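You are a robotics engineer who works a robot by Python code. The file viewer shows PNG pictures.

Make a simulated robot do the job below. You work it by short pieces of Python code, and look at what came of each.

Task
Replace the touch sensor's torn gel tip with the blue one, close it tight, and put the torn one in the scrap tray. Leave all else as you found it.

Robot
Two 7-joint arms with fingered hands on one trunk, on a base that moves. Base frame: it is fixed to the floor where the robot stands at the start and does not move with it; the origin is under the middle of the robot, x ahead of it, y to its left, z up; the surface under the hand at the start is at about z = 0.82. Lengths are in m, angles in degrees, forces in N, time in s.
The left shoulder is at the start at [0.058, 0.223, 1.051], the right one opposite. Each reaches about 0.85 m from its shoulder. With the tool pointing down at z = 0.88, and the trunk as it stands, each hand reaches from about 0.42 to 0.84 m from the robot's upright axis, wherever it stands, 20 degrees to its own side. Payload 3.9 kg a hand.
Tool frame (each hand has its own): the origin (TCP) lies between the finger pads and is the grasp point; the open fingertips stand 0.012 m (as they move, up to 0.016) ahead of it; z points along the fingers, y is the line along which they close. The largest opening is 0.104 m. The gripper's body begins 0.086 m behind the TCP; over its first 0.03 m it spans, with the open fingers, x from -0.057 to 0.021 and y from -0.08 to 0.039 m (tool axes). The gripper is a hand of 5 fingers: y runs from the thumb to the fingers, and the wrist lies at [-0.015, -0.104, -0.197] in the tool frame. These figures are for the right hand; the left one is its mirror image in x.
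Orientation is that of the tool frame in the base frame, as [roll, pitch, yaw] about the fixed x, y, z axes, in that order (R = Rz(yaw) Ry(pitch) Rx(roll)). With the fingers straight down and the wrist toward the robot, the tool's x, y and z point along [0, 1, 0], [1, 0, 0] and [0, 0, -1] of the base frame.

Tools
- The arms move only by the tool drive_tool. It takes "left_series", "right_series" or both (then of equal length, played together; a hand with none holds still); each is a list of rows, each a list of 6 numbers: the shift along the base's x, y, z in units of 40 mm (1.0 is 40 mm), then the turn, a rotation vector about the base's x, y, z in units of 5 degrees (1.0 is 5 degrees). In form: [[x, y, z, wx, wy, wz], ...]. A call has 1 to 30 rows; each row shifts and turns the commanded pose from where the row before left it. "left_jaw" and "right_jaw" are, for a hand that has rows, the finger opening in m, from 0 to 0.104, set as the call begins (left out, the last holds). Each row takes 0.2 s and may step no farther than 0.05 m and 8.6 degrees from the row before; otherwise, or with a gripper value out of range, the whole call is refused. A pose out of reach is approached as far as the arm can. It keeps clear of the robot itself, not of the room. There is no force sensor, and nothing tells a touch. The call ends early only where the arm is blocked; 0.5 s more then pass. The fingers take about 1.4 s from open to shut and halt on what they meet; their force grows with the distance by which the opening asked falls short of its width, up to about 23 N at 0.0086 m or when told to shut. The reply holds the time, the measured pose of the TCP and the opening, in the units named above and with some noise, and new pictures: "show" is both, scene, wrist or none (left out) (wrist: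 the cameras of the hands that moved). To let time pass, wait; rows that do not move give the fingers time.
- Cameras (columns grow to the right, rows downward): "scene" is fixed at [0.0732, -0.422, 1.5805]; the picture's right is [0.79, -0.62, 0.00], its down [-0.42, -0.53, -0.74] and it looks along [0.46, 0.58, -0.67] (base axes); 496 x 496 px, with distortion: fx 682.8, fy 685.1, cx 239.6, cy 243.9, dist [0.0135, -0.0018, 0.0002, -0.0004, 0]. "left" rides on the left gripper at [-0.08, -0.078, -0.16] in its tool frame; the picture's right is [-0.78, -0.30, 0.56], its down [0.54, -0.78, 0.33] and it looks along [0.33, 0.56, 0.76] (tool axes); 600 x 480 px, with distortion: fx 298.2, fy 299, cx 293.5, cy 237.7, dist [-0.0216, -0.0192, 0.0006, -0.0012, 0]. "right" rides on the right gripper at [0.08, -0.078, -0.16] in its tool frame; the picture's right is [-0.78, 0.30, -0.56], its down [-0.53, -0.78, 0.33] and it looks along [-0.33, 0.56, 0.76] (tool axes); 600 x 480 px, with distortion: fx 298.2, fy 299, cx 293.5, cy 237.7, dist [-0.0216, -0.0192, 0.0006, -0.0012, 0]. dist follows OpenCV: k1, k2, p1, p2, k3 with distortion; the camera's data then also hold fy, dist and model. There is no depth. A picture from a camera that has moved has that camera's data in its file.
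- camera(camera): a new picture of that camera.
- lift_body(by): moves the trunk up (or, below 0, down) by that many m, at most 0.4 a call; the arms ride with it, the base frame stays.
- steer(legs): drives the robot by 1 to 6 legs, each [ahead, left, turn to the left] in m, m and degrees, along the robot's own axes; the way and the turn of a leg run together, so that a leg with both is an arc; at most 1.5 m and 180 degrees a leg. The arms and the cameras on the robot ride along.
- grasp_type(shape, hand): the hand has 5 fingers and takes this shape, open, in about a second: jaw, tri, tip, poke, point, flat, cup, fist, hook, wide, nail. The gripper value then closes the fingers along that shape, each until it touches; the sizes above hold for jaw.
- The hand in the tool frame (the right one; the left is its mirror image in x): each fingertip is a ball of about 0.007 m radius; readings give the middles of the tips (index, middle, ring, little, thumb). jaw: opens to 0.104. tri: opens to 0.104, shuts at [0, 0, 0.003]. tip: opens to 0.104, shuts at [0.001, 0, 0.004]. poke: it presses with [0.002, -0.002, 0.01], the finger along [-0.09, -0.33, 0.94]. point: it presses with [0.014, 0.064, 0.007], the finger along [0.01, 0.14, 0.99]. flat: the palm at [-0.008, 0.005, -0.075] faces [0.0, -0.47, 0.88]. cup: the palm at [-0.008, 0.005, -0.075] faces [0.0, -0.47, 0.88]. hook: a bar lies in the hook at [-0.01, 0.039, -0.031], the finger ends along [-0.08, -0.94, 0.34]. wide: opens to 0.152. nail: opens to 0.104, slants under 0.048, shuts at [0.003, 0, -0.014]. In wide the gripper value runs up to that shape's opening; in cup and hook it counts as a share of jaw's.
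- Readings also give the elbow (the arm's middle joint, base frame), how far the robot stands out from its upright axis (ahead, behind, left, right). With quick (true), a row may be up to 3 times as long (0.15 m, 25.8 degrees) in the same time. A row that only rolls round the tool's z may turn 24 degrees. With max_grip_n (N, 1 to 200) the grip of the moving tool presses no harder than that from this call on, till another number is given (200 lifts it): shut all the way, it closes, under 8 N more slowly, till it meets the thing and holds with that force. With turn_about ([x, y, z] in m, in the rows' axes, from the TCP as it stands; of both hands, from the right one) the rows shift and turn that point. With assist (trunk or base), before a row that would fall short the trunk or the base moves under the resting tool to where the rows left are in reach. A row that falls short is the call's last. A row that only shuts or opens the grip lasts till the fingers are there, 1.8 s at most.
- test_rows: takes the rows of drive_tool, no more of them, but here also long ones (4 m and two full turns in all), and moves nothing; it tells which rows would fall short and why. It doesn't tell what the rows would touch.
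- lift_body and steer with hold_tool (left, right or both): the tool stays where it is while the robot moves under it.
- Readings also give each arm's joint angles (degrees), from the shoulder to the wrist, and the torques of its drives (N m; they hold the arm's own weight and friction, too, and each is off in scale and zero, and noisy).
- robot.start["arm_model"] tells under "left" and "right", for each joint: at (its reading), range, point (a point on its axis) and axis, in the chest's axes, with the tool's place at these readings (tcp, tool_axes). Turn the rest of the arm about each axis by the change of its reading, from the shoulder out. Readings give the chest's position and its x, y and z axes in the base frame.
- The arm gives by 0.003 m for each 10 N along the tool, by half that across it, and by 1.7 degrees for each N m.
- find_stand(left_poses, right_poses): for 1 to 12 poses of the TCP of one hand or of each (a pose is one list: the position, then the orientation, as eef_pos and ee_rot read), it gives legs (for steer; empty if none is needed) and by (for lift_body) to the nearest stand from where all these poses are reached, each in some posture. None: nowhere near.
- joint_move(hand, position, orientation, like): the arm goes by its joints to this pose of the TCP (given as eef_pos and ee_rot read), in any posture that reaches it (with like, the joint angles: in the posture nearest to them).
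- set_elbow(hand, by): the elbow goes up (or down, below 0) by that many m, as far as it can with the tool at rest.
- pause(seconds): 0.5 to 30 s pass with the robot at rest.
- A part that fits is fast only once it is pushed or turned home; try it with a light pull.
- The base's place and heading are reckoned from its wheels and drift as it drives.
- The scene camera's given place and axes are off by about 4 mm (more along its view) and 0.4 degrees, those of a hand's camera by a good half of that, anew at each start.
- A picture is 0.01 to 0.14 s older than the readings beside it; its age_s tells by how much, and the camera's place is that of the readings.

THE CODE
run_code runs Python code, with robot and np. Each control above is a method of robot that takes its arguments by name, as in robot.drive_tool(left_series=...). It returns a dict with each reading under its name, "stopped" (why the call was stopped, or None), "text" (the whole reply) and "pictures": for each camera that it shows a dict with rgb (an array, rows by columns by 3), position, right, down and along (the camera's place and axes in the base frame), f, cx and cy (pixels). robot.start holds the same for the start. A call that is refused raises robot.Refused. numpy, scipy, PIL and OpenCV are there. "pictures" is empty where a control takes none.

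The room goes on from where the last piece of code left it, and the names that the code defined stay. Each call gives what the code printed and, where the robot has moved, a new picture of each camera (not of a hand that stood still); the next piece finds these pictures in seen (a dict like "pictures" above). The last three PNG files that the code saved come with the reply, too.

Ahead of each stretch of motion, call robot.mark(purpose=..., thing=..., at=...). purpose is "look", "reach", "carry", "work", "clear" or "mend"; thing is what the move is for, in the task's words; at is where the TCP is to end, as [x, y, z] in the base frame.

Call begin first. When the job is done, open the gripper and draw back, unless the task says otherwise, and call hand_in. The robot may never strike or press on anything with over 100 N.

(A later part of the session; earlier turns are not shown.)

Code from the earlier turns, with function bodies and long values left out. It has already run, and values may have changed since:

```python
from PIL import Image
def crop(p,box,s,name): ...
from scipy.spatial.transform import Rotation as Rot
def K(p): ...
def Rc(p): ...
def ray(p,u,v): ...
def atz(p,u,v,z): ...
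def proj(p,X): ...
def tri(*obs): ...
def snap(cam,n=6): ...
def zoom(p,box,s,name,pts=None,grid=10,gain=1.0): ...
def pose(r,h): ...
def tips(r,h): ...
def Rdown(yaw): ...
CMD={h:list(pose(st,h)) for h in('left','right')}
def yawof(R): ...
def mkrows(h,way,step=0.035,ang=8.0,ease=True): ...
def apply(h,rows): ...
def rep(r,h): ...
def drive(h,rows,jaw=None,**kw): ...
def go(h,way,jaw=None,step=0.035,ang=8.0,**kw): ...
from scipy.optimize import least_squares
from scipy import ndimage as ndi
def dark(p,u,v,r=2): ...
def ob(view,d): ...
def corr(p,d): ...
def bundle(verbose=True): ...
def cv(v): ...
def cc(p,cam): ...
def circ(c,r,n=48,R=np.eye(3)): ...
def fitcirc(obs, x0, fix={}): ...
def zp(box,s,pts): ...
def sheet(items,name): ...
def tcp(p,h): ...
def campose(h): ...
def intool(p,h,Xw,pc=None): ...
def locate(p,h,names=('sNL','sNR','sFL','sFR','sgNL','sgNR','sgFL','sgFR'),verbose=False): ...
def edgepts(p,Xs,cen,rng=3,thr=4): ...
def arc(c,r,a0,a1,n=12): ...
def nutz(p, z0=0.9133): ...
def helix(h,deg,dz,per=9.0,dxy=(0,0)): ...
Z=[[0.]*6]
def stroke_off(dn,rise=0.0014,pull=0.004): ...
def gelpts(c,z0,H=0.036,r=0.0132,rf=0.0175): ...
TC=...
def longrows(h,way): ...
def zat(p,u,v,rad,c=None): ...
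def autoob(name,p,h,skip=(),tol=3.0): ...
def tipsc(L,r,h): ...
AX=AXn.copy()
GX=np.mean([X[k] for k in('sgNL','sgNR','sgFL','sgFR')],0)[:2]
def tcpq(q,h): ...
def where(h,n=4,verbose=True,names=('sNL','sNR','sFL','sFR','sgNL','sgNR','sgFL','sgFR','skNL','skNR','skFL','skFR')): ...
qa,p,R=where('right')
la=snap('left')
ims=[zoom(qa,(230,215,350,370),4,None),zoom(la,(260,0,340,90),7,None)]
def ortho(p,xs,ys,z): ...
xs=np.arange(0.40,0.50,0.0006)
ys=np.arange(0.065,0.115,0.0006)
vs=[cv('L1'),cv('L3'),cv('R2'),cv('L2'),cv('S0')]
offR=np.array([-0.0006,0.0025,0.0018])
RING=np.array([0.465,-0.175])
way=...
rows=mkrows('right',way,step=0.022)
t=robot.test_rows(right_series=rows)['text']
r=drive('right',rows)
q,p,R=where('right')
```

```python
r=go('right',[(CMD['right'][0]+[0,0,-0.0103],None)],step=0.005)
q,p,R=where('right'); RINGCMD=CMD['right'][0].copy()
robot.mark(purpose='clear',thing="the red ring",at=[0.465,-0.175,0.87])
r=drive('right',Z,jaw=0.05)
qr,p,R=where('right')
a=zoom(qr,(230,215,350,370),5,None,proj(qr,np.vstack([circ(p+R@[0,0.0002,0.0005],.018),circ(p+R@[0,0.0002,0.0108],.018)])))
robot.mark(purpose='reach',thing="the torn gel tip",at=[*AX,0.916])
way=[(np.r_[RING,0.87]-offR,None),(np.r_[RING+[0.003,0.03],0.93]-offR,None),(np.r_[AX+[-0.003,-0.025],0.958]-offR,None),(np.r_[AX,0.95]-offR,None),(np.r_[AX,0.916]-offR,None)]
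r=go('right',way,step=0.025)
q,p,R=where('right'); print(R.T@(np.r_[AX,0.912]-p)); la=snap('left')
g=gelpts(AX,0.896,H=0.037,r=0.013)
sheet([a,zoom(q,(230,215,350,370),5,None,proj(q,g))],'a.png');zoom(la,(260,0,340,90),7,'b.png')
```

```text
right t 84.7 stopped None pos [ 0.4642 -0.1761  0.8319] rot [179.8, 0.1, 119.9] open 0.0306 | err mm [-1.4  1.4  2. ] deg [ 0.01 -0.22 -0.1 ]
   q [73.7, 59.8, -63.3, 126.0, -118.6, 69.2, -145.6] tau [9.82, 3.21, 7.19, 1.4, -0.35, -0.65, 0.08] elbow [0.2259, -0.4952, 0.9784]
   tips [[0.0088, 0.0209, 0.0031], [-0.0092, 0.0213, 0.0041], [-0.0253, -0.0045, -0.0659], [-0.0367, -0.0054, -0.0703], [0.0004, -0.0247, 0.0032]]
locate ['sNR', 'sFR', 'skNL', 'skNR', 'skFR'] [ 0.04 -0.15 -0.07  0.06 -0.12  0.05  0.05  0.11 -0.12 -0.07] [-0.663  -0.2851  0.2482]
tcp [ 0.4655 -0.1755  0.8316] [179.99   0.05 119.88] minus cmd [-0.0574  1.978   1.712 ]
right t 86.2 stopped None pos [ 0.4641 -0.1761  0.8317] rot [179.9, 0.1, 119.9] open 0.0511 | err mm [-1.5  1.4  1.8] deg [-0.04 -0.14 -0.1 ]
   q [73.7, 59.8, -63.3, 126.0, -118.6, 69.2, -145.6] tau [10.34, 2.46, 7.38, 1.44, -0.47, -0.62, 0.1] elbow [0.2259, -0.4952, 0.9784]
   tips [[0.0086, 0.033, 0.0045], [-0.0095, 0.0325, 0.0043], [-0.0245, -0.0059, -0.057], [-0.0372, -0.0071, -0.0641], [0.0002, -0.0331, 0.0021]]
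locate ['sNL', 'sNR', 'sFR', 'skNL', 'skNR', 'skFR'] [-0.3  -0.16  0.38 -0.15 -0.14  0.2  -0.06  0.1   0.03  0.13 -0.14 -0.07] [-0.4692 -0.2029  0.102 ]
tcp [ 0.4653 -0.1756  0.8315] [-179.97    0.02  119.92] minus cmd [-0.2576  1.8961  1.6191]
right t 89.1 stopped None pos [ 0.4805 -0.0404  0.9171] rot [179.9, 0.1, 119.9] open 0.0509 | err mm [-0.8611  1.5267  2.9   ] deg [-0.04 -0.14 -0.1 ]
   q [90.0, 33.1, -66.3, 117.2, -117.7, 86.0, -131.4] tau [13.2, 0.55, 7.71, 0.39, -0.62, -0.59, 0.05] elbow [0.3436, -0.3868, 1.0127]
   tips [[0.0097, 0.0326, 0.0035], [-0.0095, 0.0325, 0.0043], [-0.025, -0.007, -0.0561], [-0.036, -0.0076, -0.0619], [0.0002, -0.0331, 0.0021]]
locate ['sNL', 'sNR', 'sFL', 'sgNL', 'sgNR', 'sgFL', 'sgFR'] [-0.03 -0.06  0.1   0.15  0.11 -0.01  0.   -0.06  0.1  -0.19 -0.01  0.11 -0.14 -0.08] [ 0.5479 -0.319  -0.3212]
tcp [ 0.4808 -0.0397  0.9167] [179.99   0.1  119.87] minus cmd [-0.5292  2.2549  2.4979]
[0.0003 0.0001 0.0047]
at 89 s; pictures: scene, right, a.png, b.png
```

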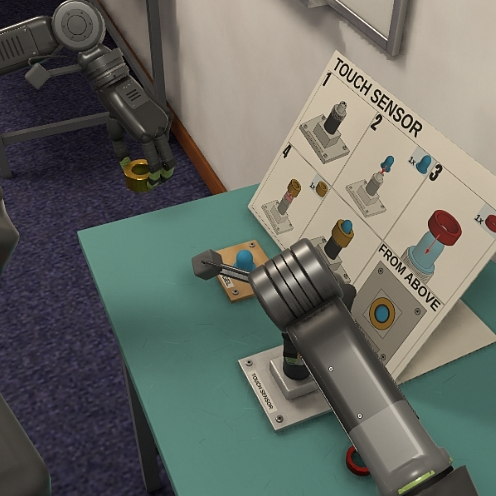

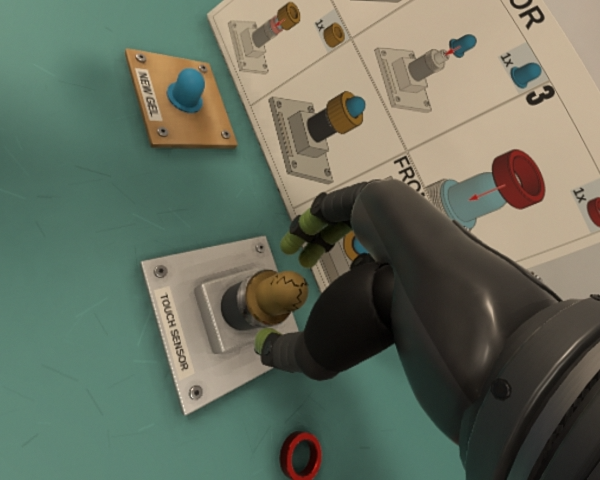

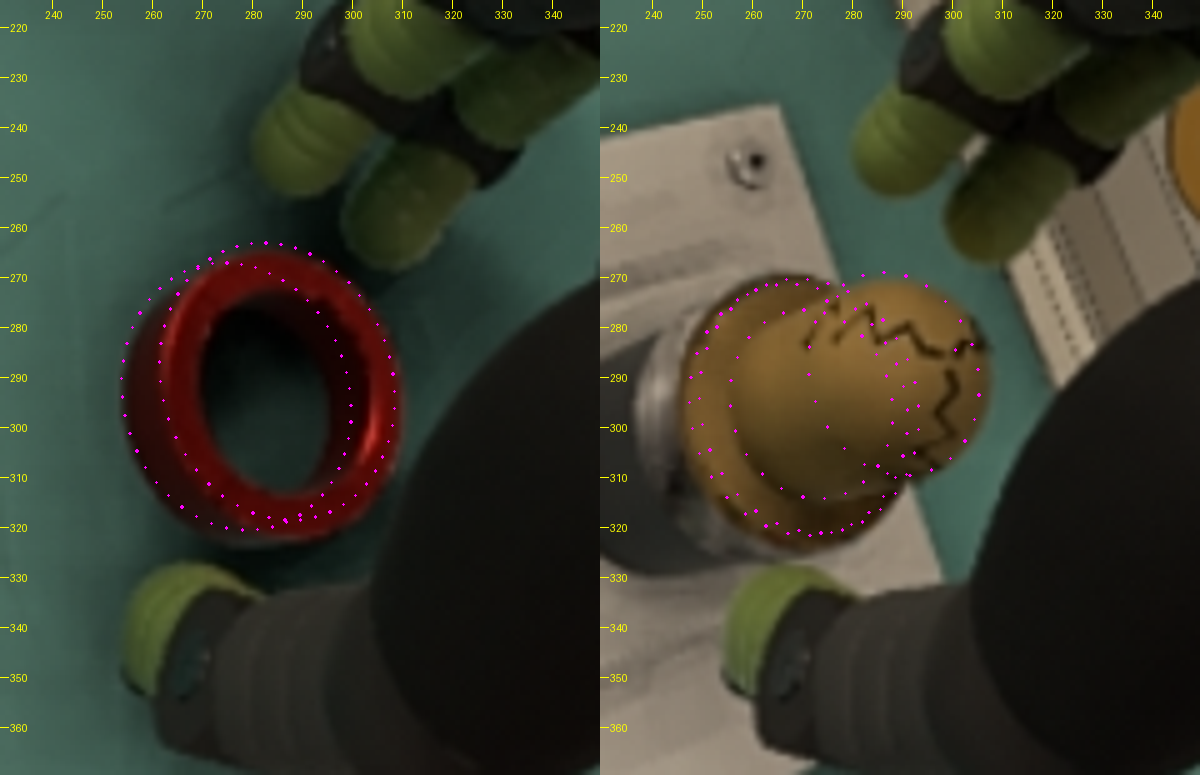

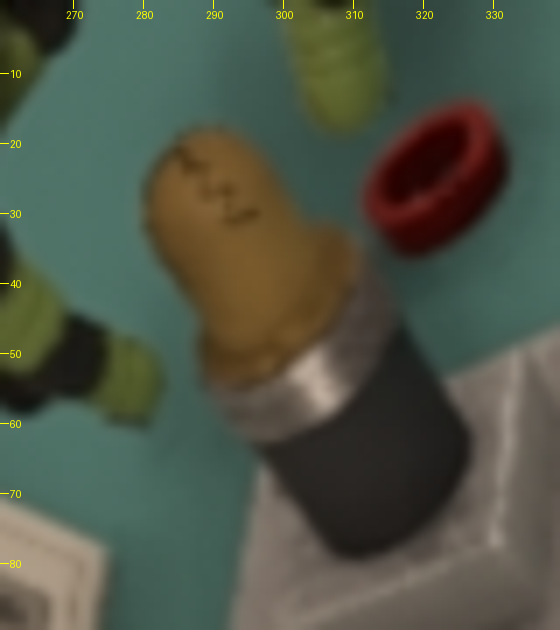

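```python
QOLD=q; LOLD=la
r=drive('right',[[0,0,-0.0025/0.04,0,0,0]]+Z*3,jaw=0.0,max_grip_n=8)
print(r['right_opening'])
if r['right_opening']>0.0225: r=drive('right',Z*2)
qa,p,R=where('right'); QOLDG=qa; POLD=(p,R)
robot.mark(purpose='carry',thing="the torn gel tip",at=[0.32,-0.29,0.85])
r=go('right',[(CMD['right'][0]+[0,0,0.014],None)],step=0.005)
qb,p,R=where('right'); lb=snap('left')
sheet([zoom(qa,(230,215,350,370),4,None),zoom(qb,(230,215,350,370),4,None),zoom(lb,(260,0,340,90),6,None)],'a.png')
```

```text
right t 90.4 stopped None pos [ 0.4812 -0.0397  0.9148] rot [179.9, 0.1, 119.9] open 0.0224 | err mm [-0.1611  2.2267  3.1   ] deg [-0.04 -0.14 -0.1 ]
   q [89.7, 33.1, -66.5, 117.4, -118.0, 85.8, -131.3] tau [13.91, -0.18, 7.6, 0.63, -0.5, -0.47, 0.07] elbow [0.3427, -0.3885, 1.0126]
   tips [[0.0095, 0.0204, 0.0044], [-0.0095, 0.0164, 0.003], [-0.025, -0.007, -0.0561], [-0.036, -0.0076, -0.0619], [-0.0003, -0.02, 0.0026]]
0.0224
locate ['sNL', 'sNR', 'sFL', 'sgNL', 'sgNR', 'sgFL', 'sgFR'] [-0.05 -0.15  0.12  0.19 -0.01 -0.04 -0.19  0.04 -0.06 -0.13  0.29  0.04 -0.04  0.08] [ 0.2054  0.1034 -0.3169]
tcp [ 0.4806 -0.0393  0.9143] [-179.88    0.07  119.83] minus cmd [-0.7958  2.6747  2.5565]
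right t 91.7 stopped None pos [ 0.4806 -0.0397  0.9295] rot [179.9, 0.1, 119.9] open 0.0181 | err mm [-0.7611  2.2267  3.8   ] deg [-0.04 -0.14 -0.1 ]
   q [91.3, 32.7, -65.6, 116.8, -116.3, 87.0, -131.5] tau [13.83, -0.67, 7.68, 0.39, -0.64, -0.62, 0.1] elbow [0.337, -0.3835, 1.0176]
   tips [[0.0084, 0.0152, 0.0044], [-0.0082, 0.0161, 0.0042], [-0.0247, -0.0066, -0.0616], [-0.0362, -0.0082, -0.0679], [0.0002, -0.0187, 0.0031]]
locate ['sNL', 'sNR', 'sFL', 'sgNL', 'sgNR', 'sgFL', 'sgFR'] [-0.1  -0.15  0.12  0.43  0.13 -0.09  0.16  0.1  -0.24 -0.4   0.23  0.02 -0.1  -0.16] [ 0.5562 -0.4856 -0.9793]
tcp [ 0.4807 -0.0395  0.9275] [-179.96    0.04  119.88] minus cmd [-0.6833  2.3893  1.8166]
at 92 s; pictures: scene, right, a.png
```

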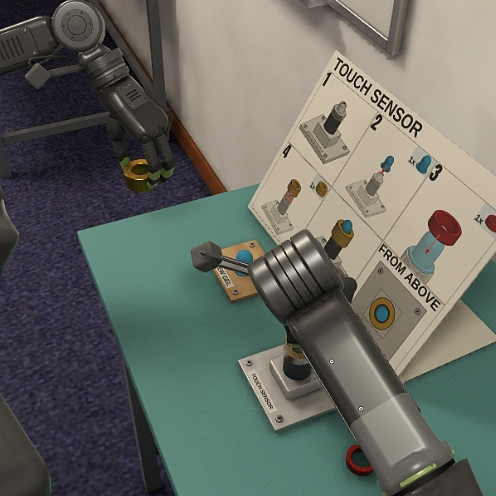

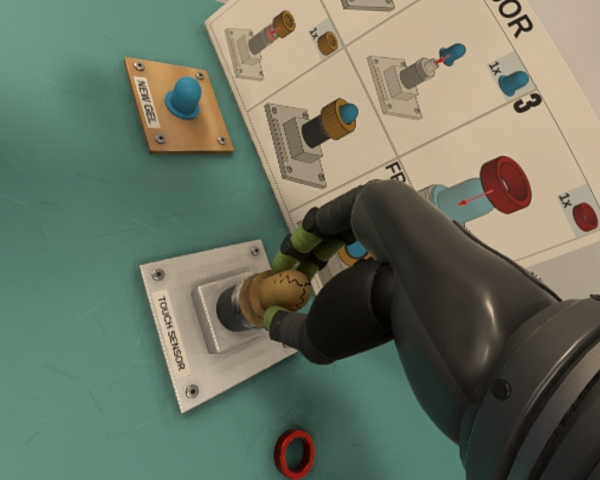

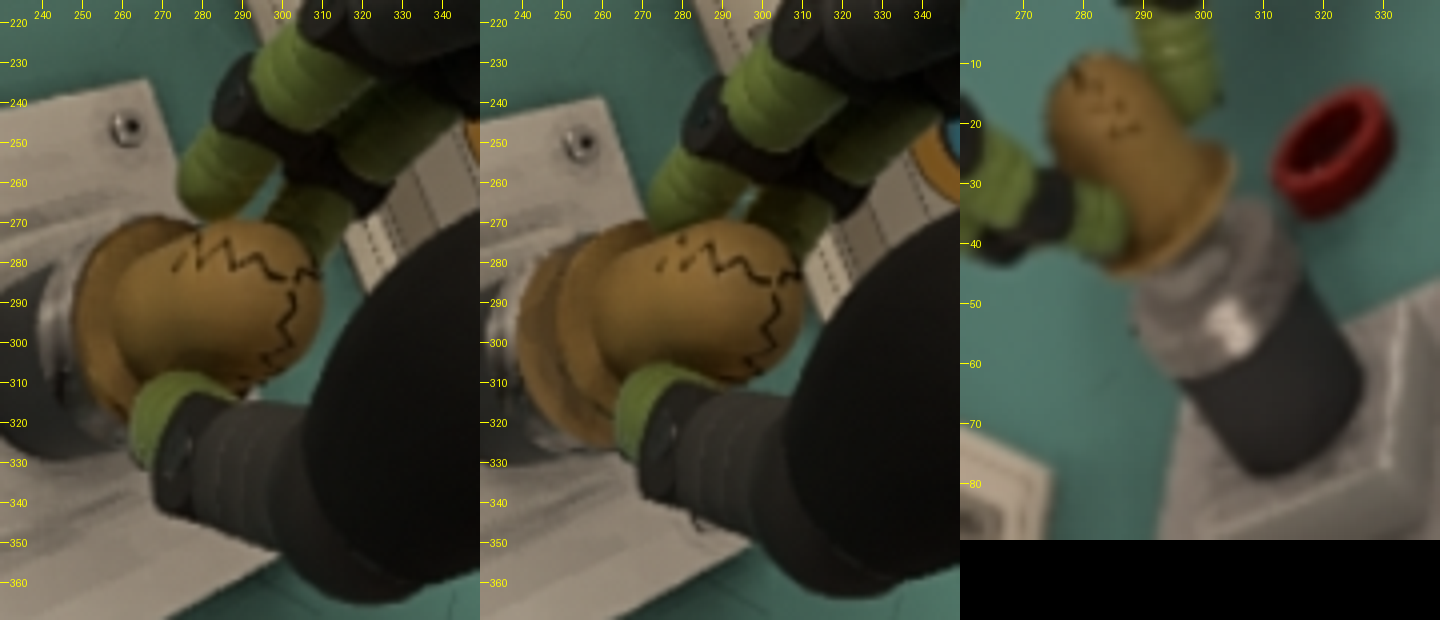

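```python
Rt=Rot.from_euler('y',10,degrees=True).as_matrix()@Rdown(120)
TR=np.array([0.316,-0.289])
way=[(np.r_[AX,0.95]-offR,None),(np.r_[AX+[-0.015,-0.025],0.962]-offR,None),(np.r_[TR+[0.015,0.02],0.925]-offR,Rt),(np.r_[TR,0.895]-offR,Rt)]
rows=mkrows('right',way,step=0.03)
t=robot.test_rows(right_series=rows+[[0,0,-0.047/0.04,0,0,0]])['text']; print(len(rows),t); assert t.startswith('every')
r=drive('right',rows)
RT=snap('right'); q=cc(RT,'right'); p,R=tcpq(q,'right')
zoom(q,(140,160,420,440),4,'a.png',proj(q,np.vstack([TC,np.c_[TC[:,:2],[0.824]*4],[[p[0],p[1],0.824]]])))
S18=snap('scene',10);L18=snap('left',10)
sheet([zoom(S18,(270,310,330,390),9,None),zoom(L18,(260,0,340,90),8,None)],'b.png')
```

```text
13 every row is in reach
right fingertips at the last pose, as now bent (base frame): [[0.323, -0.275, 0.843], [0.332, -0.29, 0.842], [0.333, -0.316, 0.909], [0.338, -0.326, 0.914], [0.299, -0.3, 0.849]]
right t 95.4 stopped None pos [ 0.3136 -0.2903  0.8948] rot [-171.3, -4.9, 119.9] open 0.0188 | err mm [-3.   1.2  1.6] deg [-0.08 -0.02  0.28]
   q [74.3, 97.9, -53.0, 140.2, -81.3, 66.5, -164.2] tau [3.23, 3.94, 6.17, -0.67, -0.19, -0.7, 0.14] elbow [0.0331, -0.5495, 1.072]
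   tips [[0.0084, 0.0152, 0.0044], [-0.0091, 0.0154, 0.0044], [-0.0249, -0.0047, -0.0644], [-0.0371, -0.0046, -0.0701], [0.0002, -0.0187, 0.0031]]
at 95 s; pictures: scene, right, a.png, b.png
```

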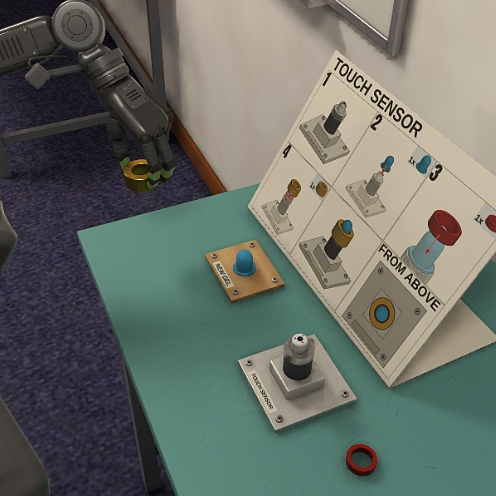

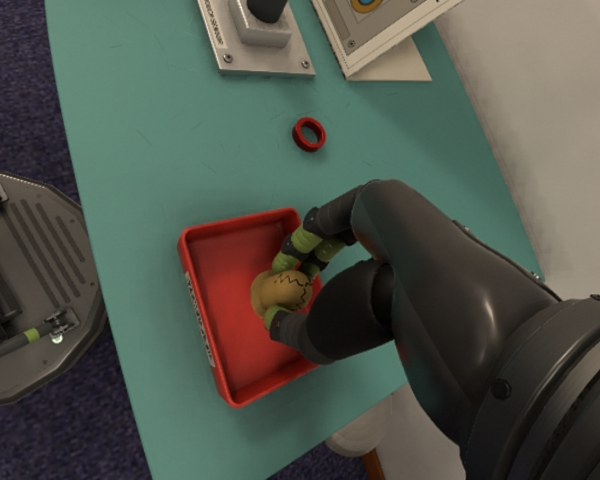

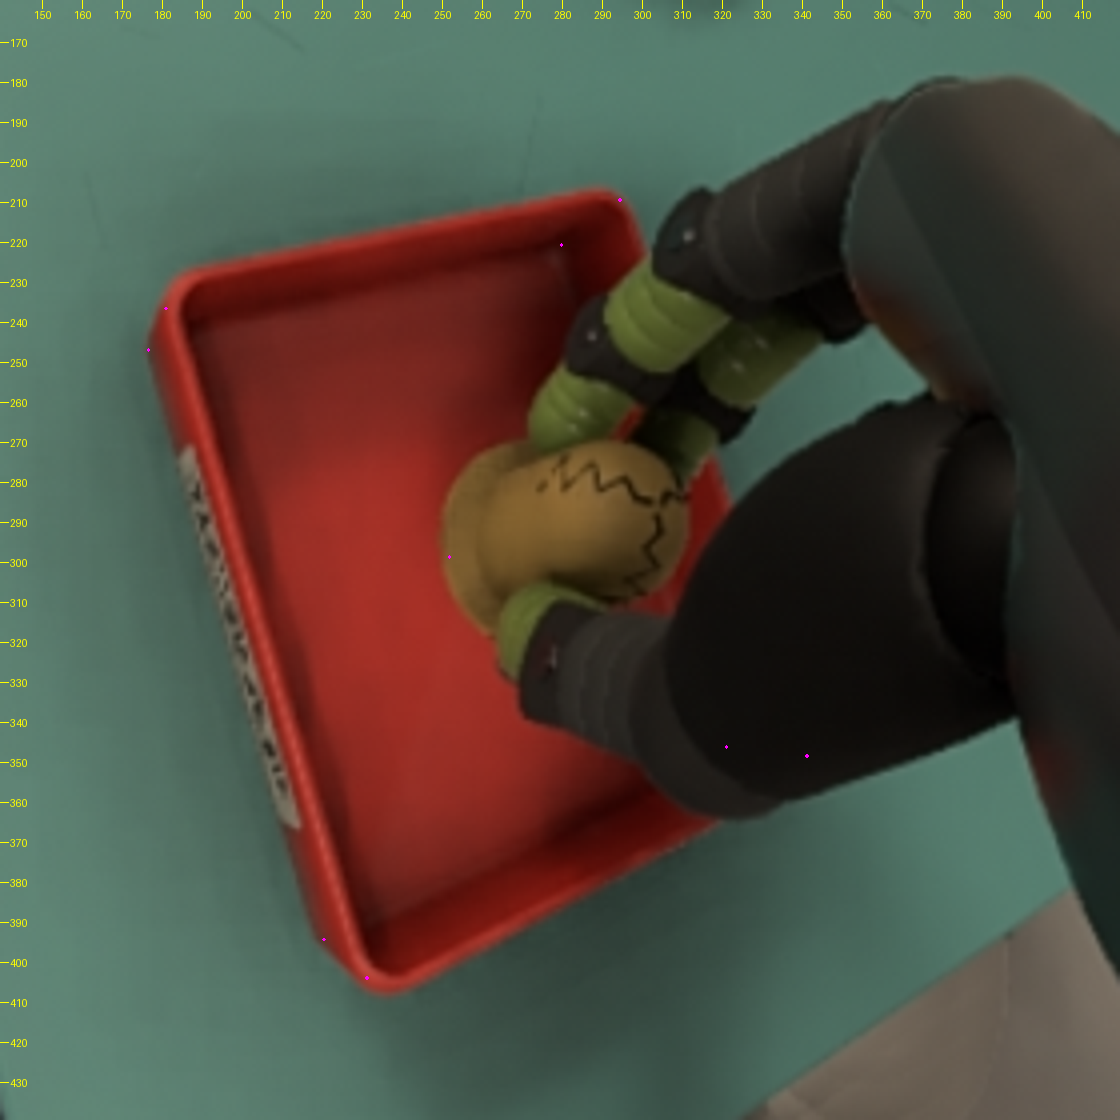

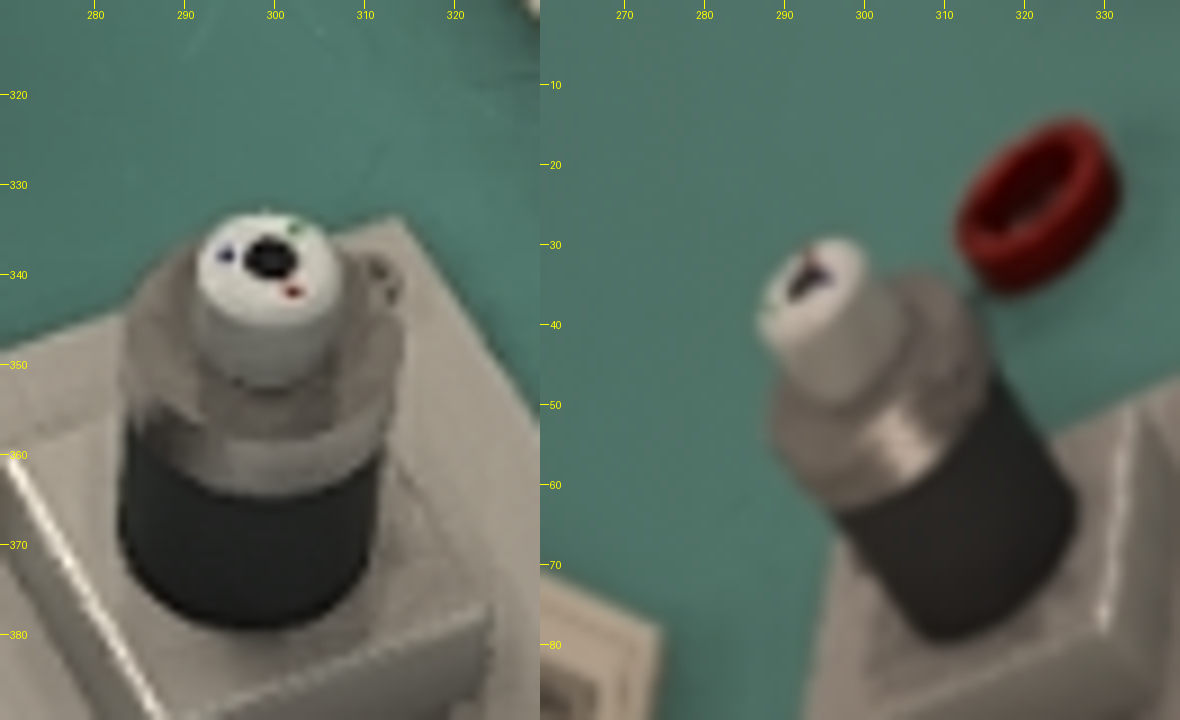

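```python
a=np.r_[atz(q,182,230,0.856)[:2]];b=atz(q,232,406,0.856)[:2]
us=np.linspace(0,1,900);zs=np.linspace(0.858,0.819,290)
nrm=np.array([-0.972,0.233])*0.002
G=np.array([[[*(a+(b-a)*u+nrm),z] for u in us] for z in zs]).reshape(-1,3)
uv=proj(q,G); im=np.stack([ndi.map_coordinates(q['rgb'][...,k].astype(float),[uv[:,1],uv[:,0]],order=3) for k in range(3)],1).reshape(290,900,3)
Image.fromarray(np.clip(im*1.8,0,255).astype(np.uint8)).save('a.png')
s=cc(S18,'scene'); l=locate(L18,'left')
print('nose top',tri((s,299.4,338.2),(l,293,34.3)))
```

```text
nose top (array([ 0.4801, -0.0393,  0.9119]), [0.0002, 0.0002])
at 95 s; pictures: a.png
```

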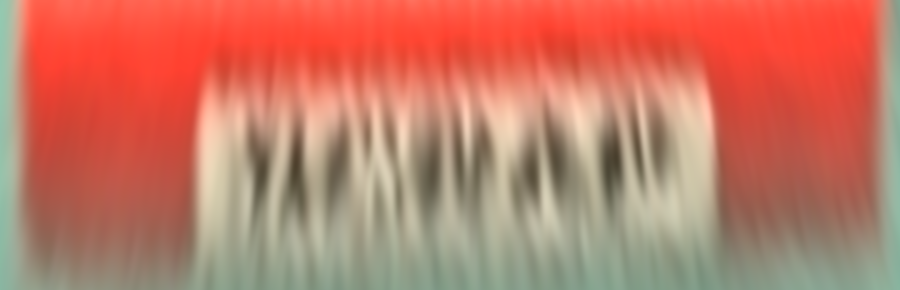

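```python
r=go('right',[(CMD['right'][0]+[0,0,-0.0475],None)],step=0.016)
qa=cc(snap('right'),'right')
robot.mark(purpose='clear',thing="the torn gel tip",at=[0.32,-0.285,0.91])
r=drive('right',Z,jaw=0.042)
qb=cc(snap('right'),'right')
sheet([zoom(qa,(140,160,380,440),3,None,grid=20),zoom(qb,(140,160,380,440),3,None,grid=20)],'a.png')
```

```text
right t 96.7 stopped None pos [ 0.3153 -0.2905  0.8476] rot [-171.3, -4.9, 119.9] open 0.0188 | err mm [-1.3  1.   1.9] deg [-0.08 -0.02  0.28]
   q [68.4, 98.8, -59.6, 141.2, -90.2, 57.7, -164.1] tau [3.81, 4.95, 6.8, 0.34, -0.19, -0.54, 0.13] elbow [0.0378, -0.549, 1.078]
   tips [[0.0084, 0.0152, 0.0044], [-0.0091, 0.0154, 0.0044], [-0.0249, -0.0047, -0.0644], [-0.0371, -0.0046, -0.0701], [0.0002, -0.0187, 0.0031]]
right t 98.4 stopped None pos [ 0.3149 -0.2905  0.8488] rot [-171.3, -4.9, 119.9] open 0.0405 | err mm [-1.7  1.   3.1] deg [-0.08 -0.02  0.28]
   q [68.5, 98.7, -59.5, 141.2, -90.2, 57.8, -164.0] tau [3.53, 5.49, 6.42, 0.02, -0.13, -0.64, 0.08] elbow [0.0378, -0.549, 1.078]
   tips [[0.0093, 0.0275, 0.0046], [-0.0091, 0.0279, 0.0044], [-0.0252, -0.0061, -0.0549], [-0.0353, -0.0085, -0.0619], [-0.0002, -0.0284, 0.0038]]
at 98 s; pictures: scene, right, a.png
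```

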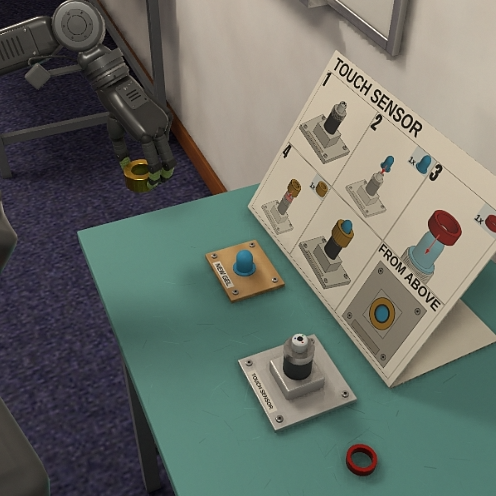

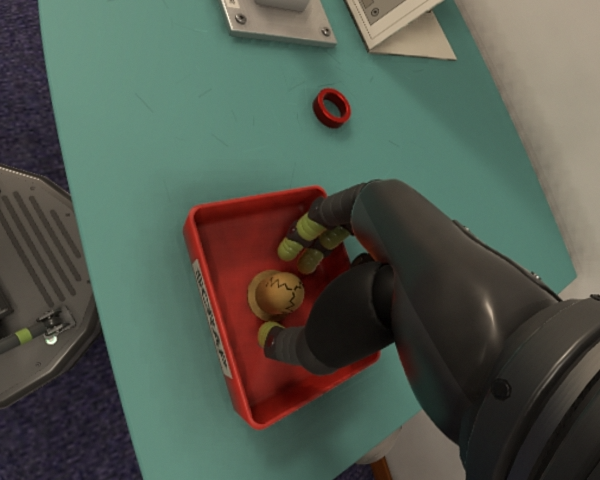

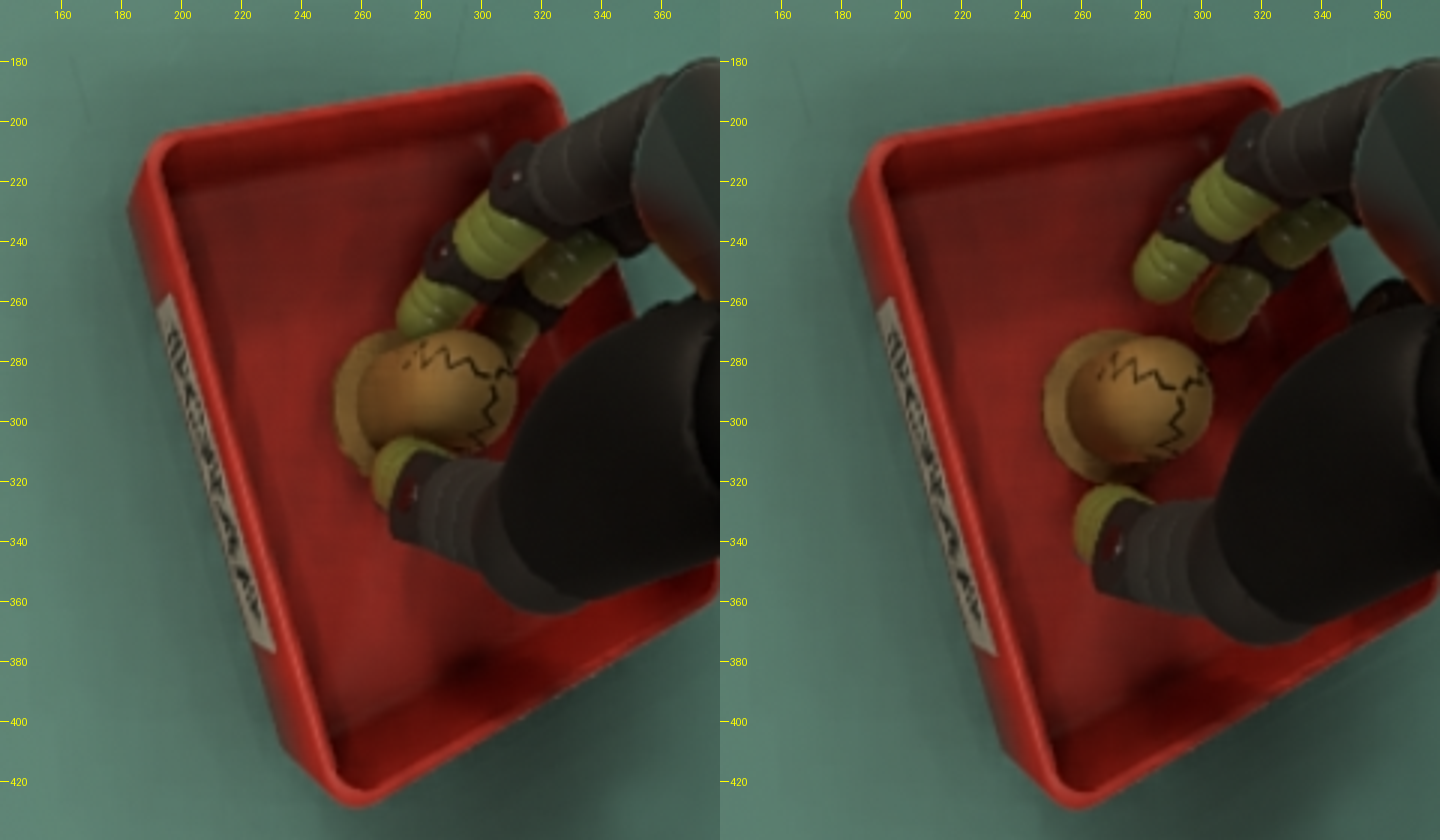

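```python
robot.mark(purpose='reach',thing="the blue gel tip",at=[*GX,0.846])
p=CMD['right'][0]
way=[(p+[0.004,0,0.04],None),(p+[0.025,0.03,0.08],None),(np.array([0.45,-0.07,0.96]),Rdown(120)),(np.r_[GX+[-0.02,-0.045],0.935]-offR,None),(np.r_[GX,0.89]-offR,None)]
rows=mkrows('right',way,step=0.035)
t=robot.test_rows(right_series=rows+[[0,0,-0.045/0.04,0,0,0]])['text']; print(len(rows),t); assert t.startswith('every')
r=drive('right',rows)
q,p,R=where('right',6); QG1=q
g=gelpts(GX,0.828,H=0.034,r=0.013)
zoom(q,(170,220,330,390),6,'a.png',proj(q,g))
```

```text
19 every row is in reach
right fingertips at the last pose, as now bent (base frame): [[0.576, 0.188, 0.842], [0.585, 0.172, 0.842], [0.563, 0.141, 0.901], [0.568, 0.131, 0.908], [0.532, 0.151, 0.843]]
right t 103.3 stopped None pos [0.5576 0.1667 0.8899] rot [-179.9, -0.2, 120.2] open 0.0404 | err mm [0.0187 1.1378 1.7   ] deg [0.12 0.19 0.2 ]
   q [97.0, -2.8, -79.3, 74.4, -122.2, 73.9, -132.1] tau [16.58, -0.27, 7.88, 1.32, -0.53, -0.48, 0.1] elbow [0.3826, -0.1867, 1.0404]
   tips [[0.0093, 0.0275, 0.0046], [-0.0091, 0.0279, 0.0044], [-0.0252, -0.0061, -0.0549], [-0.0353, -0.0085, -0.0619], [0.0006, -0.0285, 0.0027]]
locate ['sgNL', 'sgNR', 'sgFL', 'skNL'] [-0.12 -0.19 -0.14  0.17 -0.01 -0.22  0.25  0.13] [-0.2795 -0.4054 -1.0373]
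tcp [0.5574 0.1676 0.8901] [-179.82   -0.12  120.1 ] minus cmd [-0.1347  2.0874  1.8796]
at 103 s; pictures: scene, right, a.png
```

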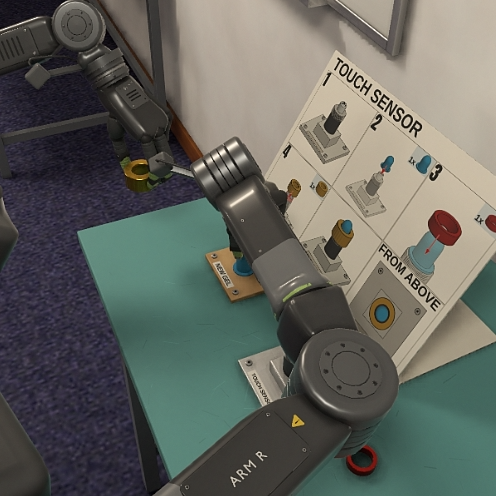

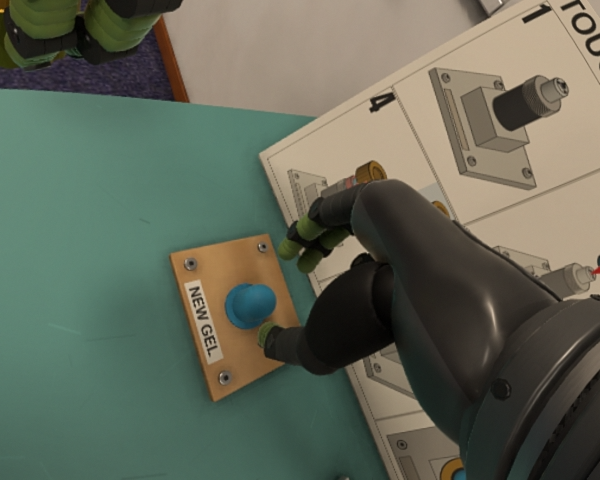

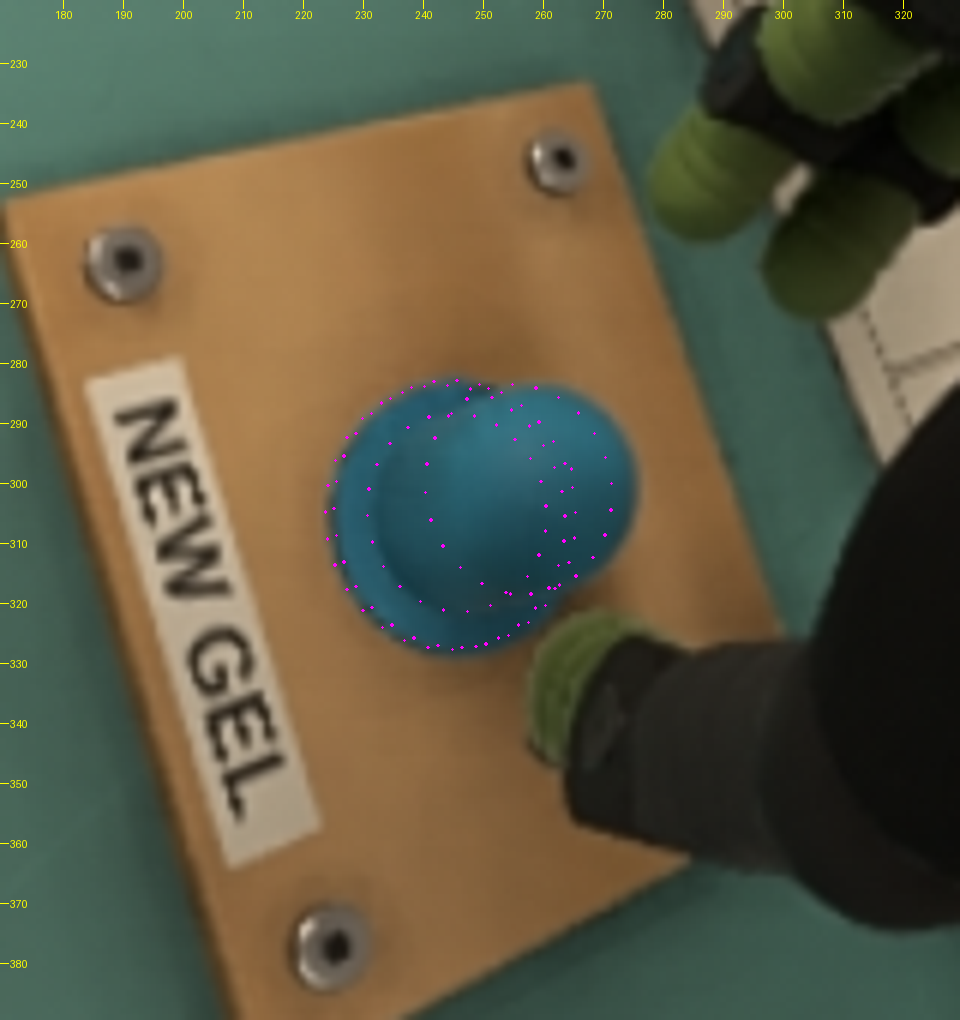

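```python
off=p-CMD['right'][0]
r=go('right',[(np.r_[GX,0.8463]-off,None)],step=0.016)
q,p,R=where('right'); o=R.T@(np.r_[GX,0.828]-p); print(o)
a=zoom(q,(230,215,350,370),4,None)
if np.linalg.norm(o[:2])<0.0012:
    r=drive('right',Z,jaw=0.0,max_grip_n=8)
    qa,p,R=where('right',6); QNEWG=qa; PNEW=(p,R)
    sheet([a,zoom(qa,(230,215,350,370),4,None),zoom(QOLDG,(230,215,350,370),4,None)],'a.png')
```

```text
right t 104.6 stopped None pos [0.5568 0.1661 0.8459] rot [-179.9, -0.2, 120.2] open 0.0404 | err mm [-0.316   0.1252  1.4796] deg [0.12 0.19 0.2 ]
   q [98.3, -1.8, -89.1, 75.3, -120.1, 66.1, -127.0] tau [16.6, -0.13, 8.05, 0.63, -0.64, -0.44, 0.09] elbow [0.3829, -0.1937, 1.0438]
   tips [[0.0093, 0.0275, 0.0046], [-0.0091, 0.0279, 0.0044], [-0.0252, -0.0061, -0.0549], [-0.0353, -0.0085, -0.0619], [0.0006, -0.0285, 0.0027]]
locate ['sgNL', 'skNL'] [-0.27 -0.12  0.34  0.06] [-0.0074 -0.4147 -1.0349]
tcp [0.5564 0.1672 0.8465] [-179.66   -0.21  120.04] minus cmd [-0.7521  1.2197  2.0378]
[0.0004 0.0011 0.0185]
right t 105.9 stopped None pos [0.557  0.1664 0.846 ] rot [-179.9, -0.2, 120.2] open 0.0191 | err mm [-0.116   0.4252  1.5796] deg [0.12 0.19 0.2 ]
   q [98.3, -1.8, -89.1, 75.3, -120.1, 66.1, -127.0] tau [15.95, -0.07, 7.85, 0.98, -0.62, -0.41, 0.15] elbow [0.3829, -0.1937, 1.0438]
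   tips [[0.0076, 0.0164, 0.0042], [-0.0093, 0.0152, 0.0044], [-0.0241, -0.0064, -0.0558], [-0.0362, -0.0084, -0.063], [-0.0002, -0.0176, 0.0035]]
locate ['sgNL', 'sgNR', 'sgFL', 'skNL'] [-0.2  -0.25 -0.05  0.15 -0.06 -0.12  0.39  0.06] [ 0.0238 -0.662  -1.3942]
tcp [0.5565 0.1678 0.8469] [-179.68   -0.22  120.05] minus cmd [-0.6056  1.7809  2.5259]
at 106 s; pictures: scene, right, a.png
```

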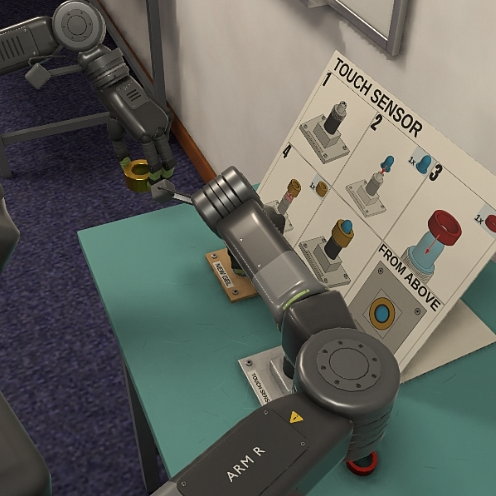

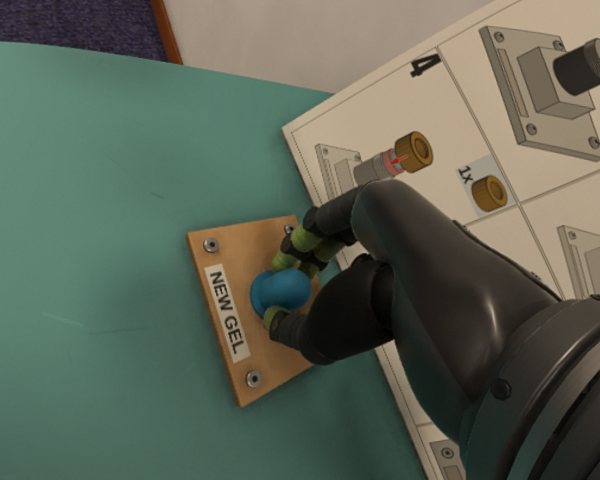

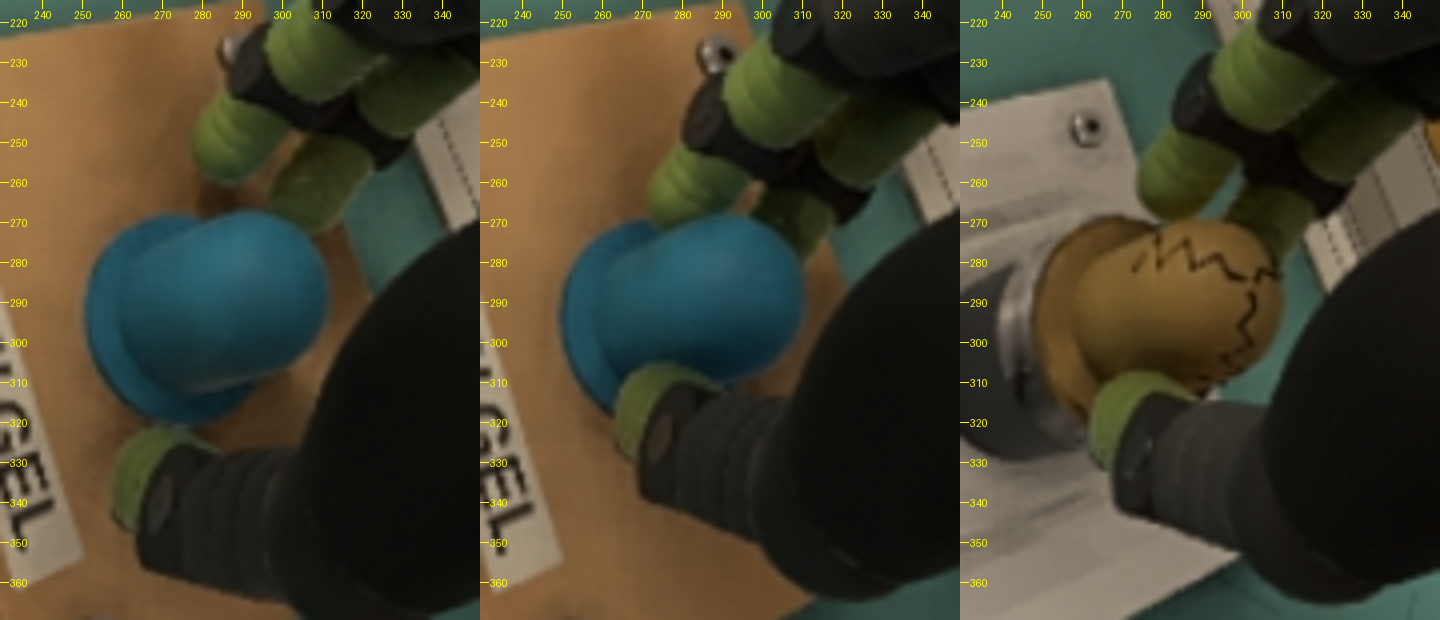

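```python
robot.mark(purpose='carry',thing="the blue gel tip",at=[*AX,0.9143])
p=CMD['right'][0]
r=go('right',[(p+[0,0,0.026],None)],step=0.008)
qa,_,_=where('right')
a=zoom(qa,(200,215,350,370),4,None)
way=[(p+[-0.002,-0.006,0.05],None),(np.r_[GX+[-0.025,-0.065],0.94]-offR,None),(np.r_[AX+[0.008,0.025],0.958]-offR,None),(np.r_[AX,0.944]-offR,None)]
assert r['right_opening']>0.014
r=go('right',way,step=0.03)
q,p,R=where('right',8); QH=q; lb=locate(snap('left',8),'left')
sheet([a,zoom(q,(200,215,350,370),4,None)],'a.png');zoom(lb,(255,0,340,90),8,'b.png')
```

```text
right t 107.3 stopped None pos [0.5558 0.1674 0.8716] rot [-179.9, -0.2, 120.2] open 0.0168 | err mm [-1.316   1.4252  1.1796] deg [0.12 0.19 0.2 ]
   q [100.7, -2.0, -87.5, 74.9, -117.7, 67.9, -128.1] tau [16.22, 0.29, 7.9, 0.21, -0.64, -0.51, 0.1] elbow [0.3837, -0.1922, 1.0565]
   tips [[0.0076, 0.0164, 0.0042], [-0.0094, 0.0147, 0.005], [-0.0251, -0.0045, -0.0647], [-0.0373, -0.0058, -0.0695], [-0.0002, -0.0176, 0.0035]]
locate ['sgNL', 'sgNR', 'sgFL', 'skNL'] [-0.08  0.01 -0.08 -0.05  0.01 -0.07  0.23 -0.07] [ 0.0872 -0.6486 -0.2027]
tcp [0.5562 0.1684 0.873 ] [-179.67   -0.25  120.1 ] minus cmd [-0.9536  2.3854  2.6218]
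right t 109.8 stopped None pos [ 0.4797 -0.0405  0.9451] rot [-180.0, -0.2, 120.2] open 0.0172 | err mm [-1.6611  1.4267  2.9   ] deg [0.17 0.1  0.2 ]
   q [106.0, 35.9, -79.5, 116.1, -107.7, 76.9, -127.7] tau [13.22, -0.26, 7.76, -0.94, -0.64, -0.56, 0.06] elbow [0.3331, -0.3996, 1.0858]
   tips [[0.0076, 0.0164, 0.0042], [-0.009, 0.0149, 0.0034], [-0.0246, -0.0037, -0.0661], [-0.0374, -0.0042, -0.0712], [-0.0002, -0.0176, 0.0035]]
locate ['sNL', 'sFL', 'sFR', 'sgNL', 'sgNR', 'sgFL', 'sgFR'] [ 0.14  0.14  0.04  0.13  0.1   0.25 -0.17 -0.1   0.06 -0.02 -0.12 -0.12  0.01  0.02] [ 0.2945  0.9955 -0.5886]
tcp [ 0.4793 -0.0396  0.9455] [-179.81   -0.14  120.08] minus cmd [-2.0841  2.3665  3.3155]
at 110 s; pictures: scene, right, a.png, b.png
```

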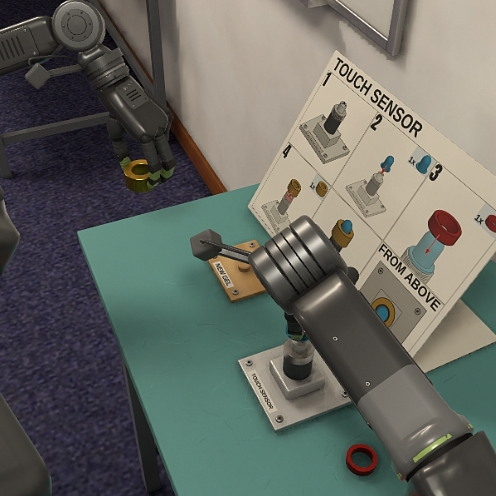

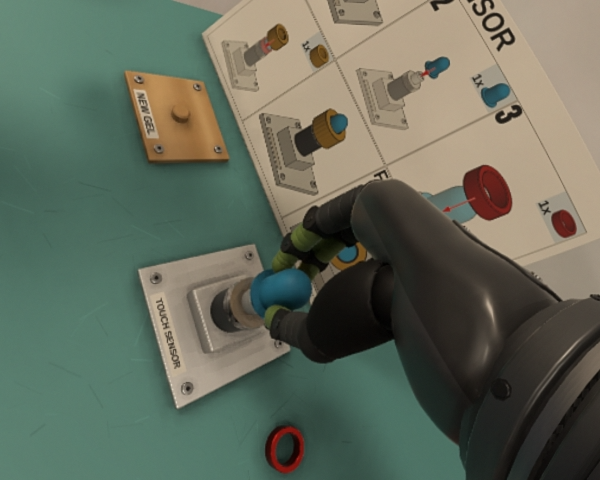

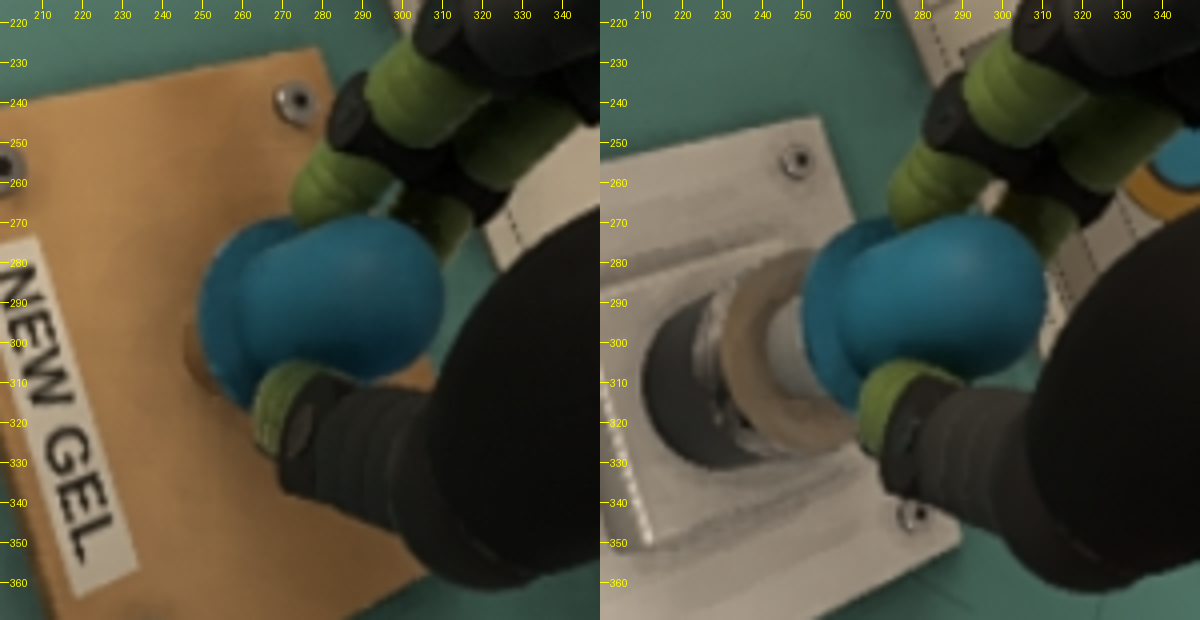

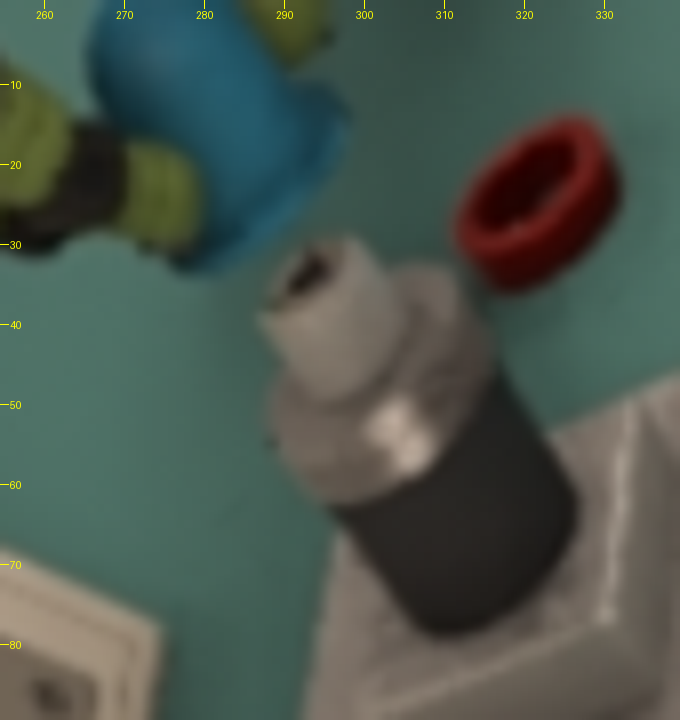

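```python
def toolcam(q,h):
    """camera with the tool frame as its world"""
    p,R=tcpq(q,h); t=dict(q); t['position']=R.T@(q['position']-p)
    for k in('right','down','along'): t[k]=R.T@q[k]
    return t
def fit_inhand(q,h,c0,rad,a0,a1,n=24,rng=2.5,freer=False):
    t=toolcam(q,h); c=np.array(c0,float)
    for it in range(3):
        e=edgepts(t,arc(c,rad,a0,a1,n),None,rng=rng,thr=2)
        W=np.array([atz(t,u,v,c[2])[:2] for u,v in e])
        s=least_squares(lambda x:(np.linalg.norm(W-x[:2],axis=1)-(x[2] if freer else rad))*1000,[*c[:2],rad],x_scale=1e-3,loss='soft_l1',f_scale=.2)
        c[:2]=s.x[:2]
        if freer: rad=s.x[2]
    return c,rad,np.sqrt(np.mean(s.fun**2)),e
ims=[]
for nm,qq,zb in(('old seated',QOLDG,0.0183),('new on plate',QNEWG,0.0185),('new now',QH,0.0185)):
    c,rad,e,pts=fit_inhand(qq,'right',[0,0,zb],0.0175,-60,55)
    t=toolcam(qq,'right')
    # dome silhouette centre
    cs=proj(t,[0,0,zb-0.0235])[0]; ang=np.radians(np.linspace(-110,55,20)); 
    img=ndi.gaussian_filter(qq['rgb'].astype(float),(0.7,0.7,0)); P2=[]
    for a_ in ang:
        s_=np.arange(16,24,.1); pp=cs+s_[:,None]*[np.cos(a_),np.sin(a_)]
        pr=np.stack([ndi.map_coordinates(img[...,k],[pp[:,1],pp[:,0]],order=3) for k in range(3)],1)
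        ch=pr/pr.sum(1,keepdims=True); P2.append(pp[np.linalg.norm(np.gradient(pr,axis=0),axis=1).argmax()])
    P2=np.array(P2); s=least_squares(lambda x:np.linalg.norm(P2-x[:2],axis=1)-x[2],[*cs,20],loss='soft_l1',f_scale=.3)
    print(nm,c*1000,e,'dome',s.x,atz(t,*s.x[:2],zb-0.0235)*1000)
    ims.append(zoom(qq,(240,258,320,330),6,None,np.vstack([pts,P2])))
sheet(ims,'a.png')
print(POLD[0],POLD[1].T@(np.r_[AX,0.896]-POLD[0]))
```

```text
old seated [ 1.6658  0.2674 18.3   ] 0.37977261523387756 dome [289.7468 289.6758  20.7433] [ 0.4259 -1.0896 -5.2   ]
new on plate [-0.0573  0.1498 18.5   ] 0.16862867347588034 dome [290.735  288.3941  20.2687] [-0.0386  0.1385 -5.    ]
new now [ 0.0531  0.9025 18.5   ] 0.2595820944898024 dome [291.1034 288.5456  20.6488] [-0.3211  0.1833 -5.    ]
[ 0.4806 -0.0393  0.9143] [-0.0002  0.0001  0.0183]
at 110 s; pictures: a.png
```

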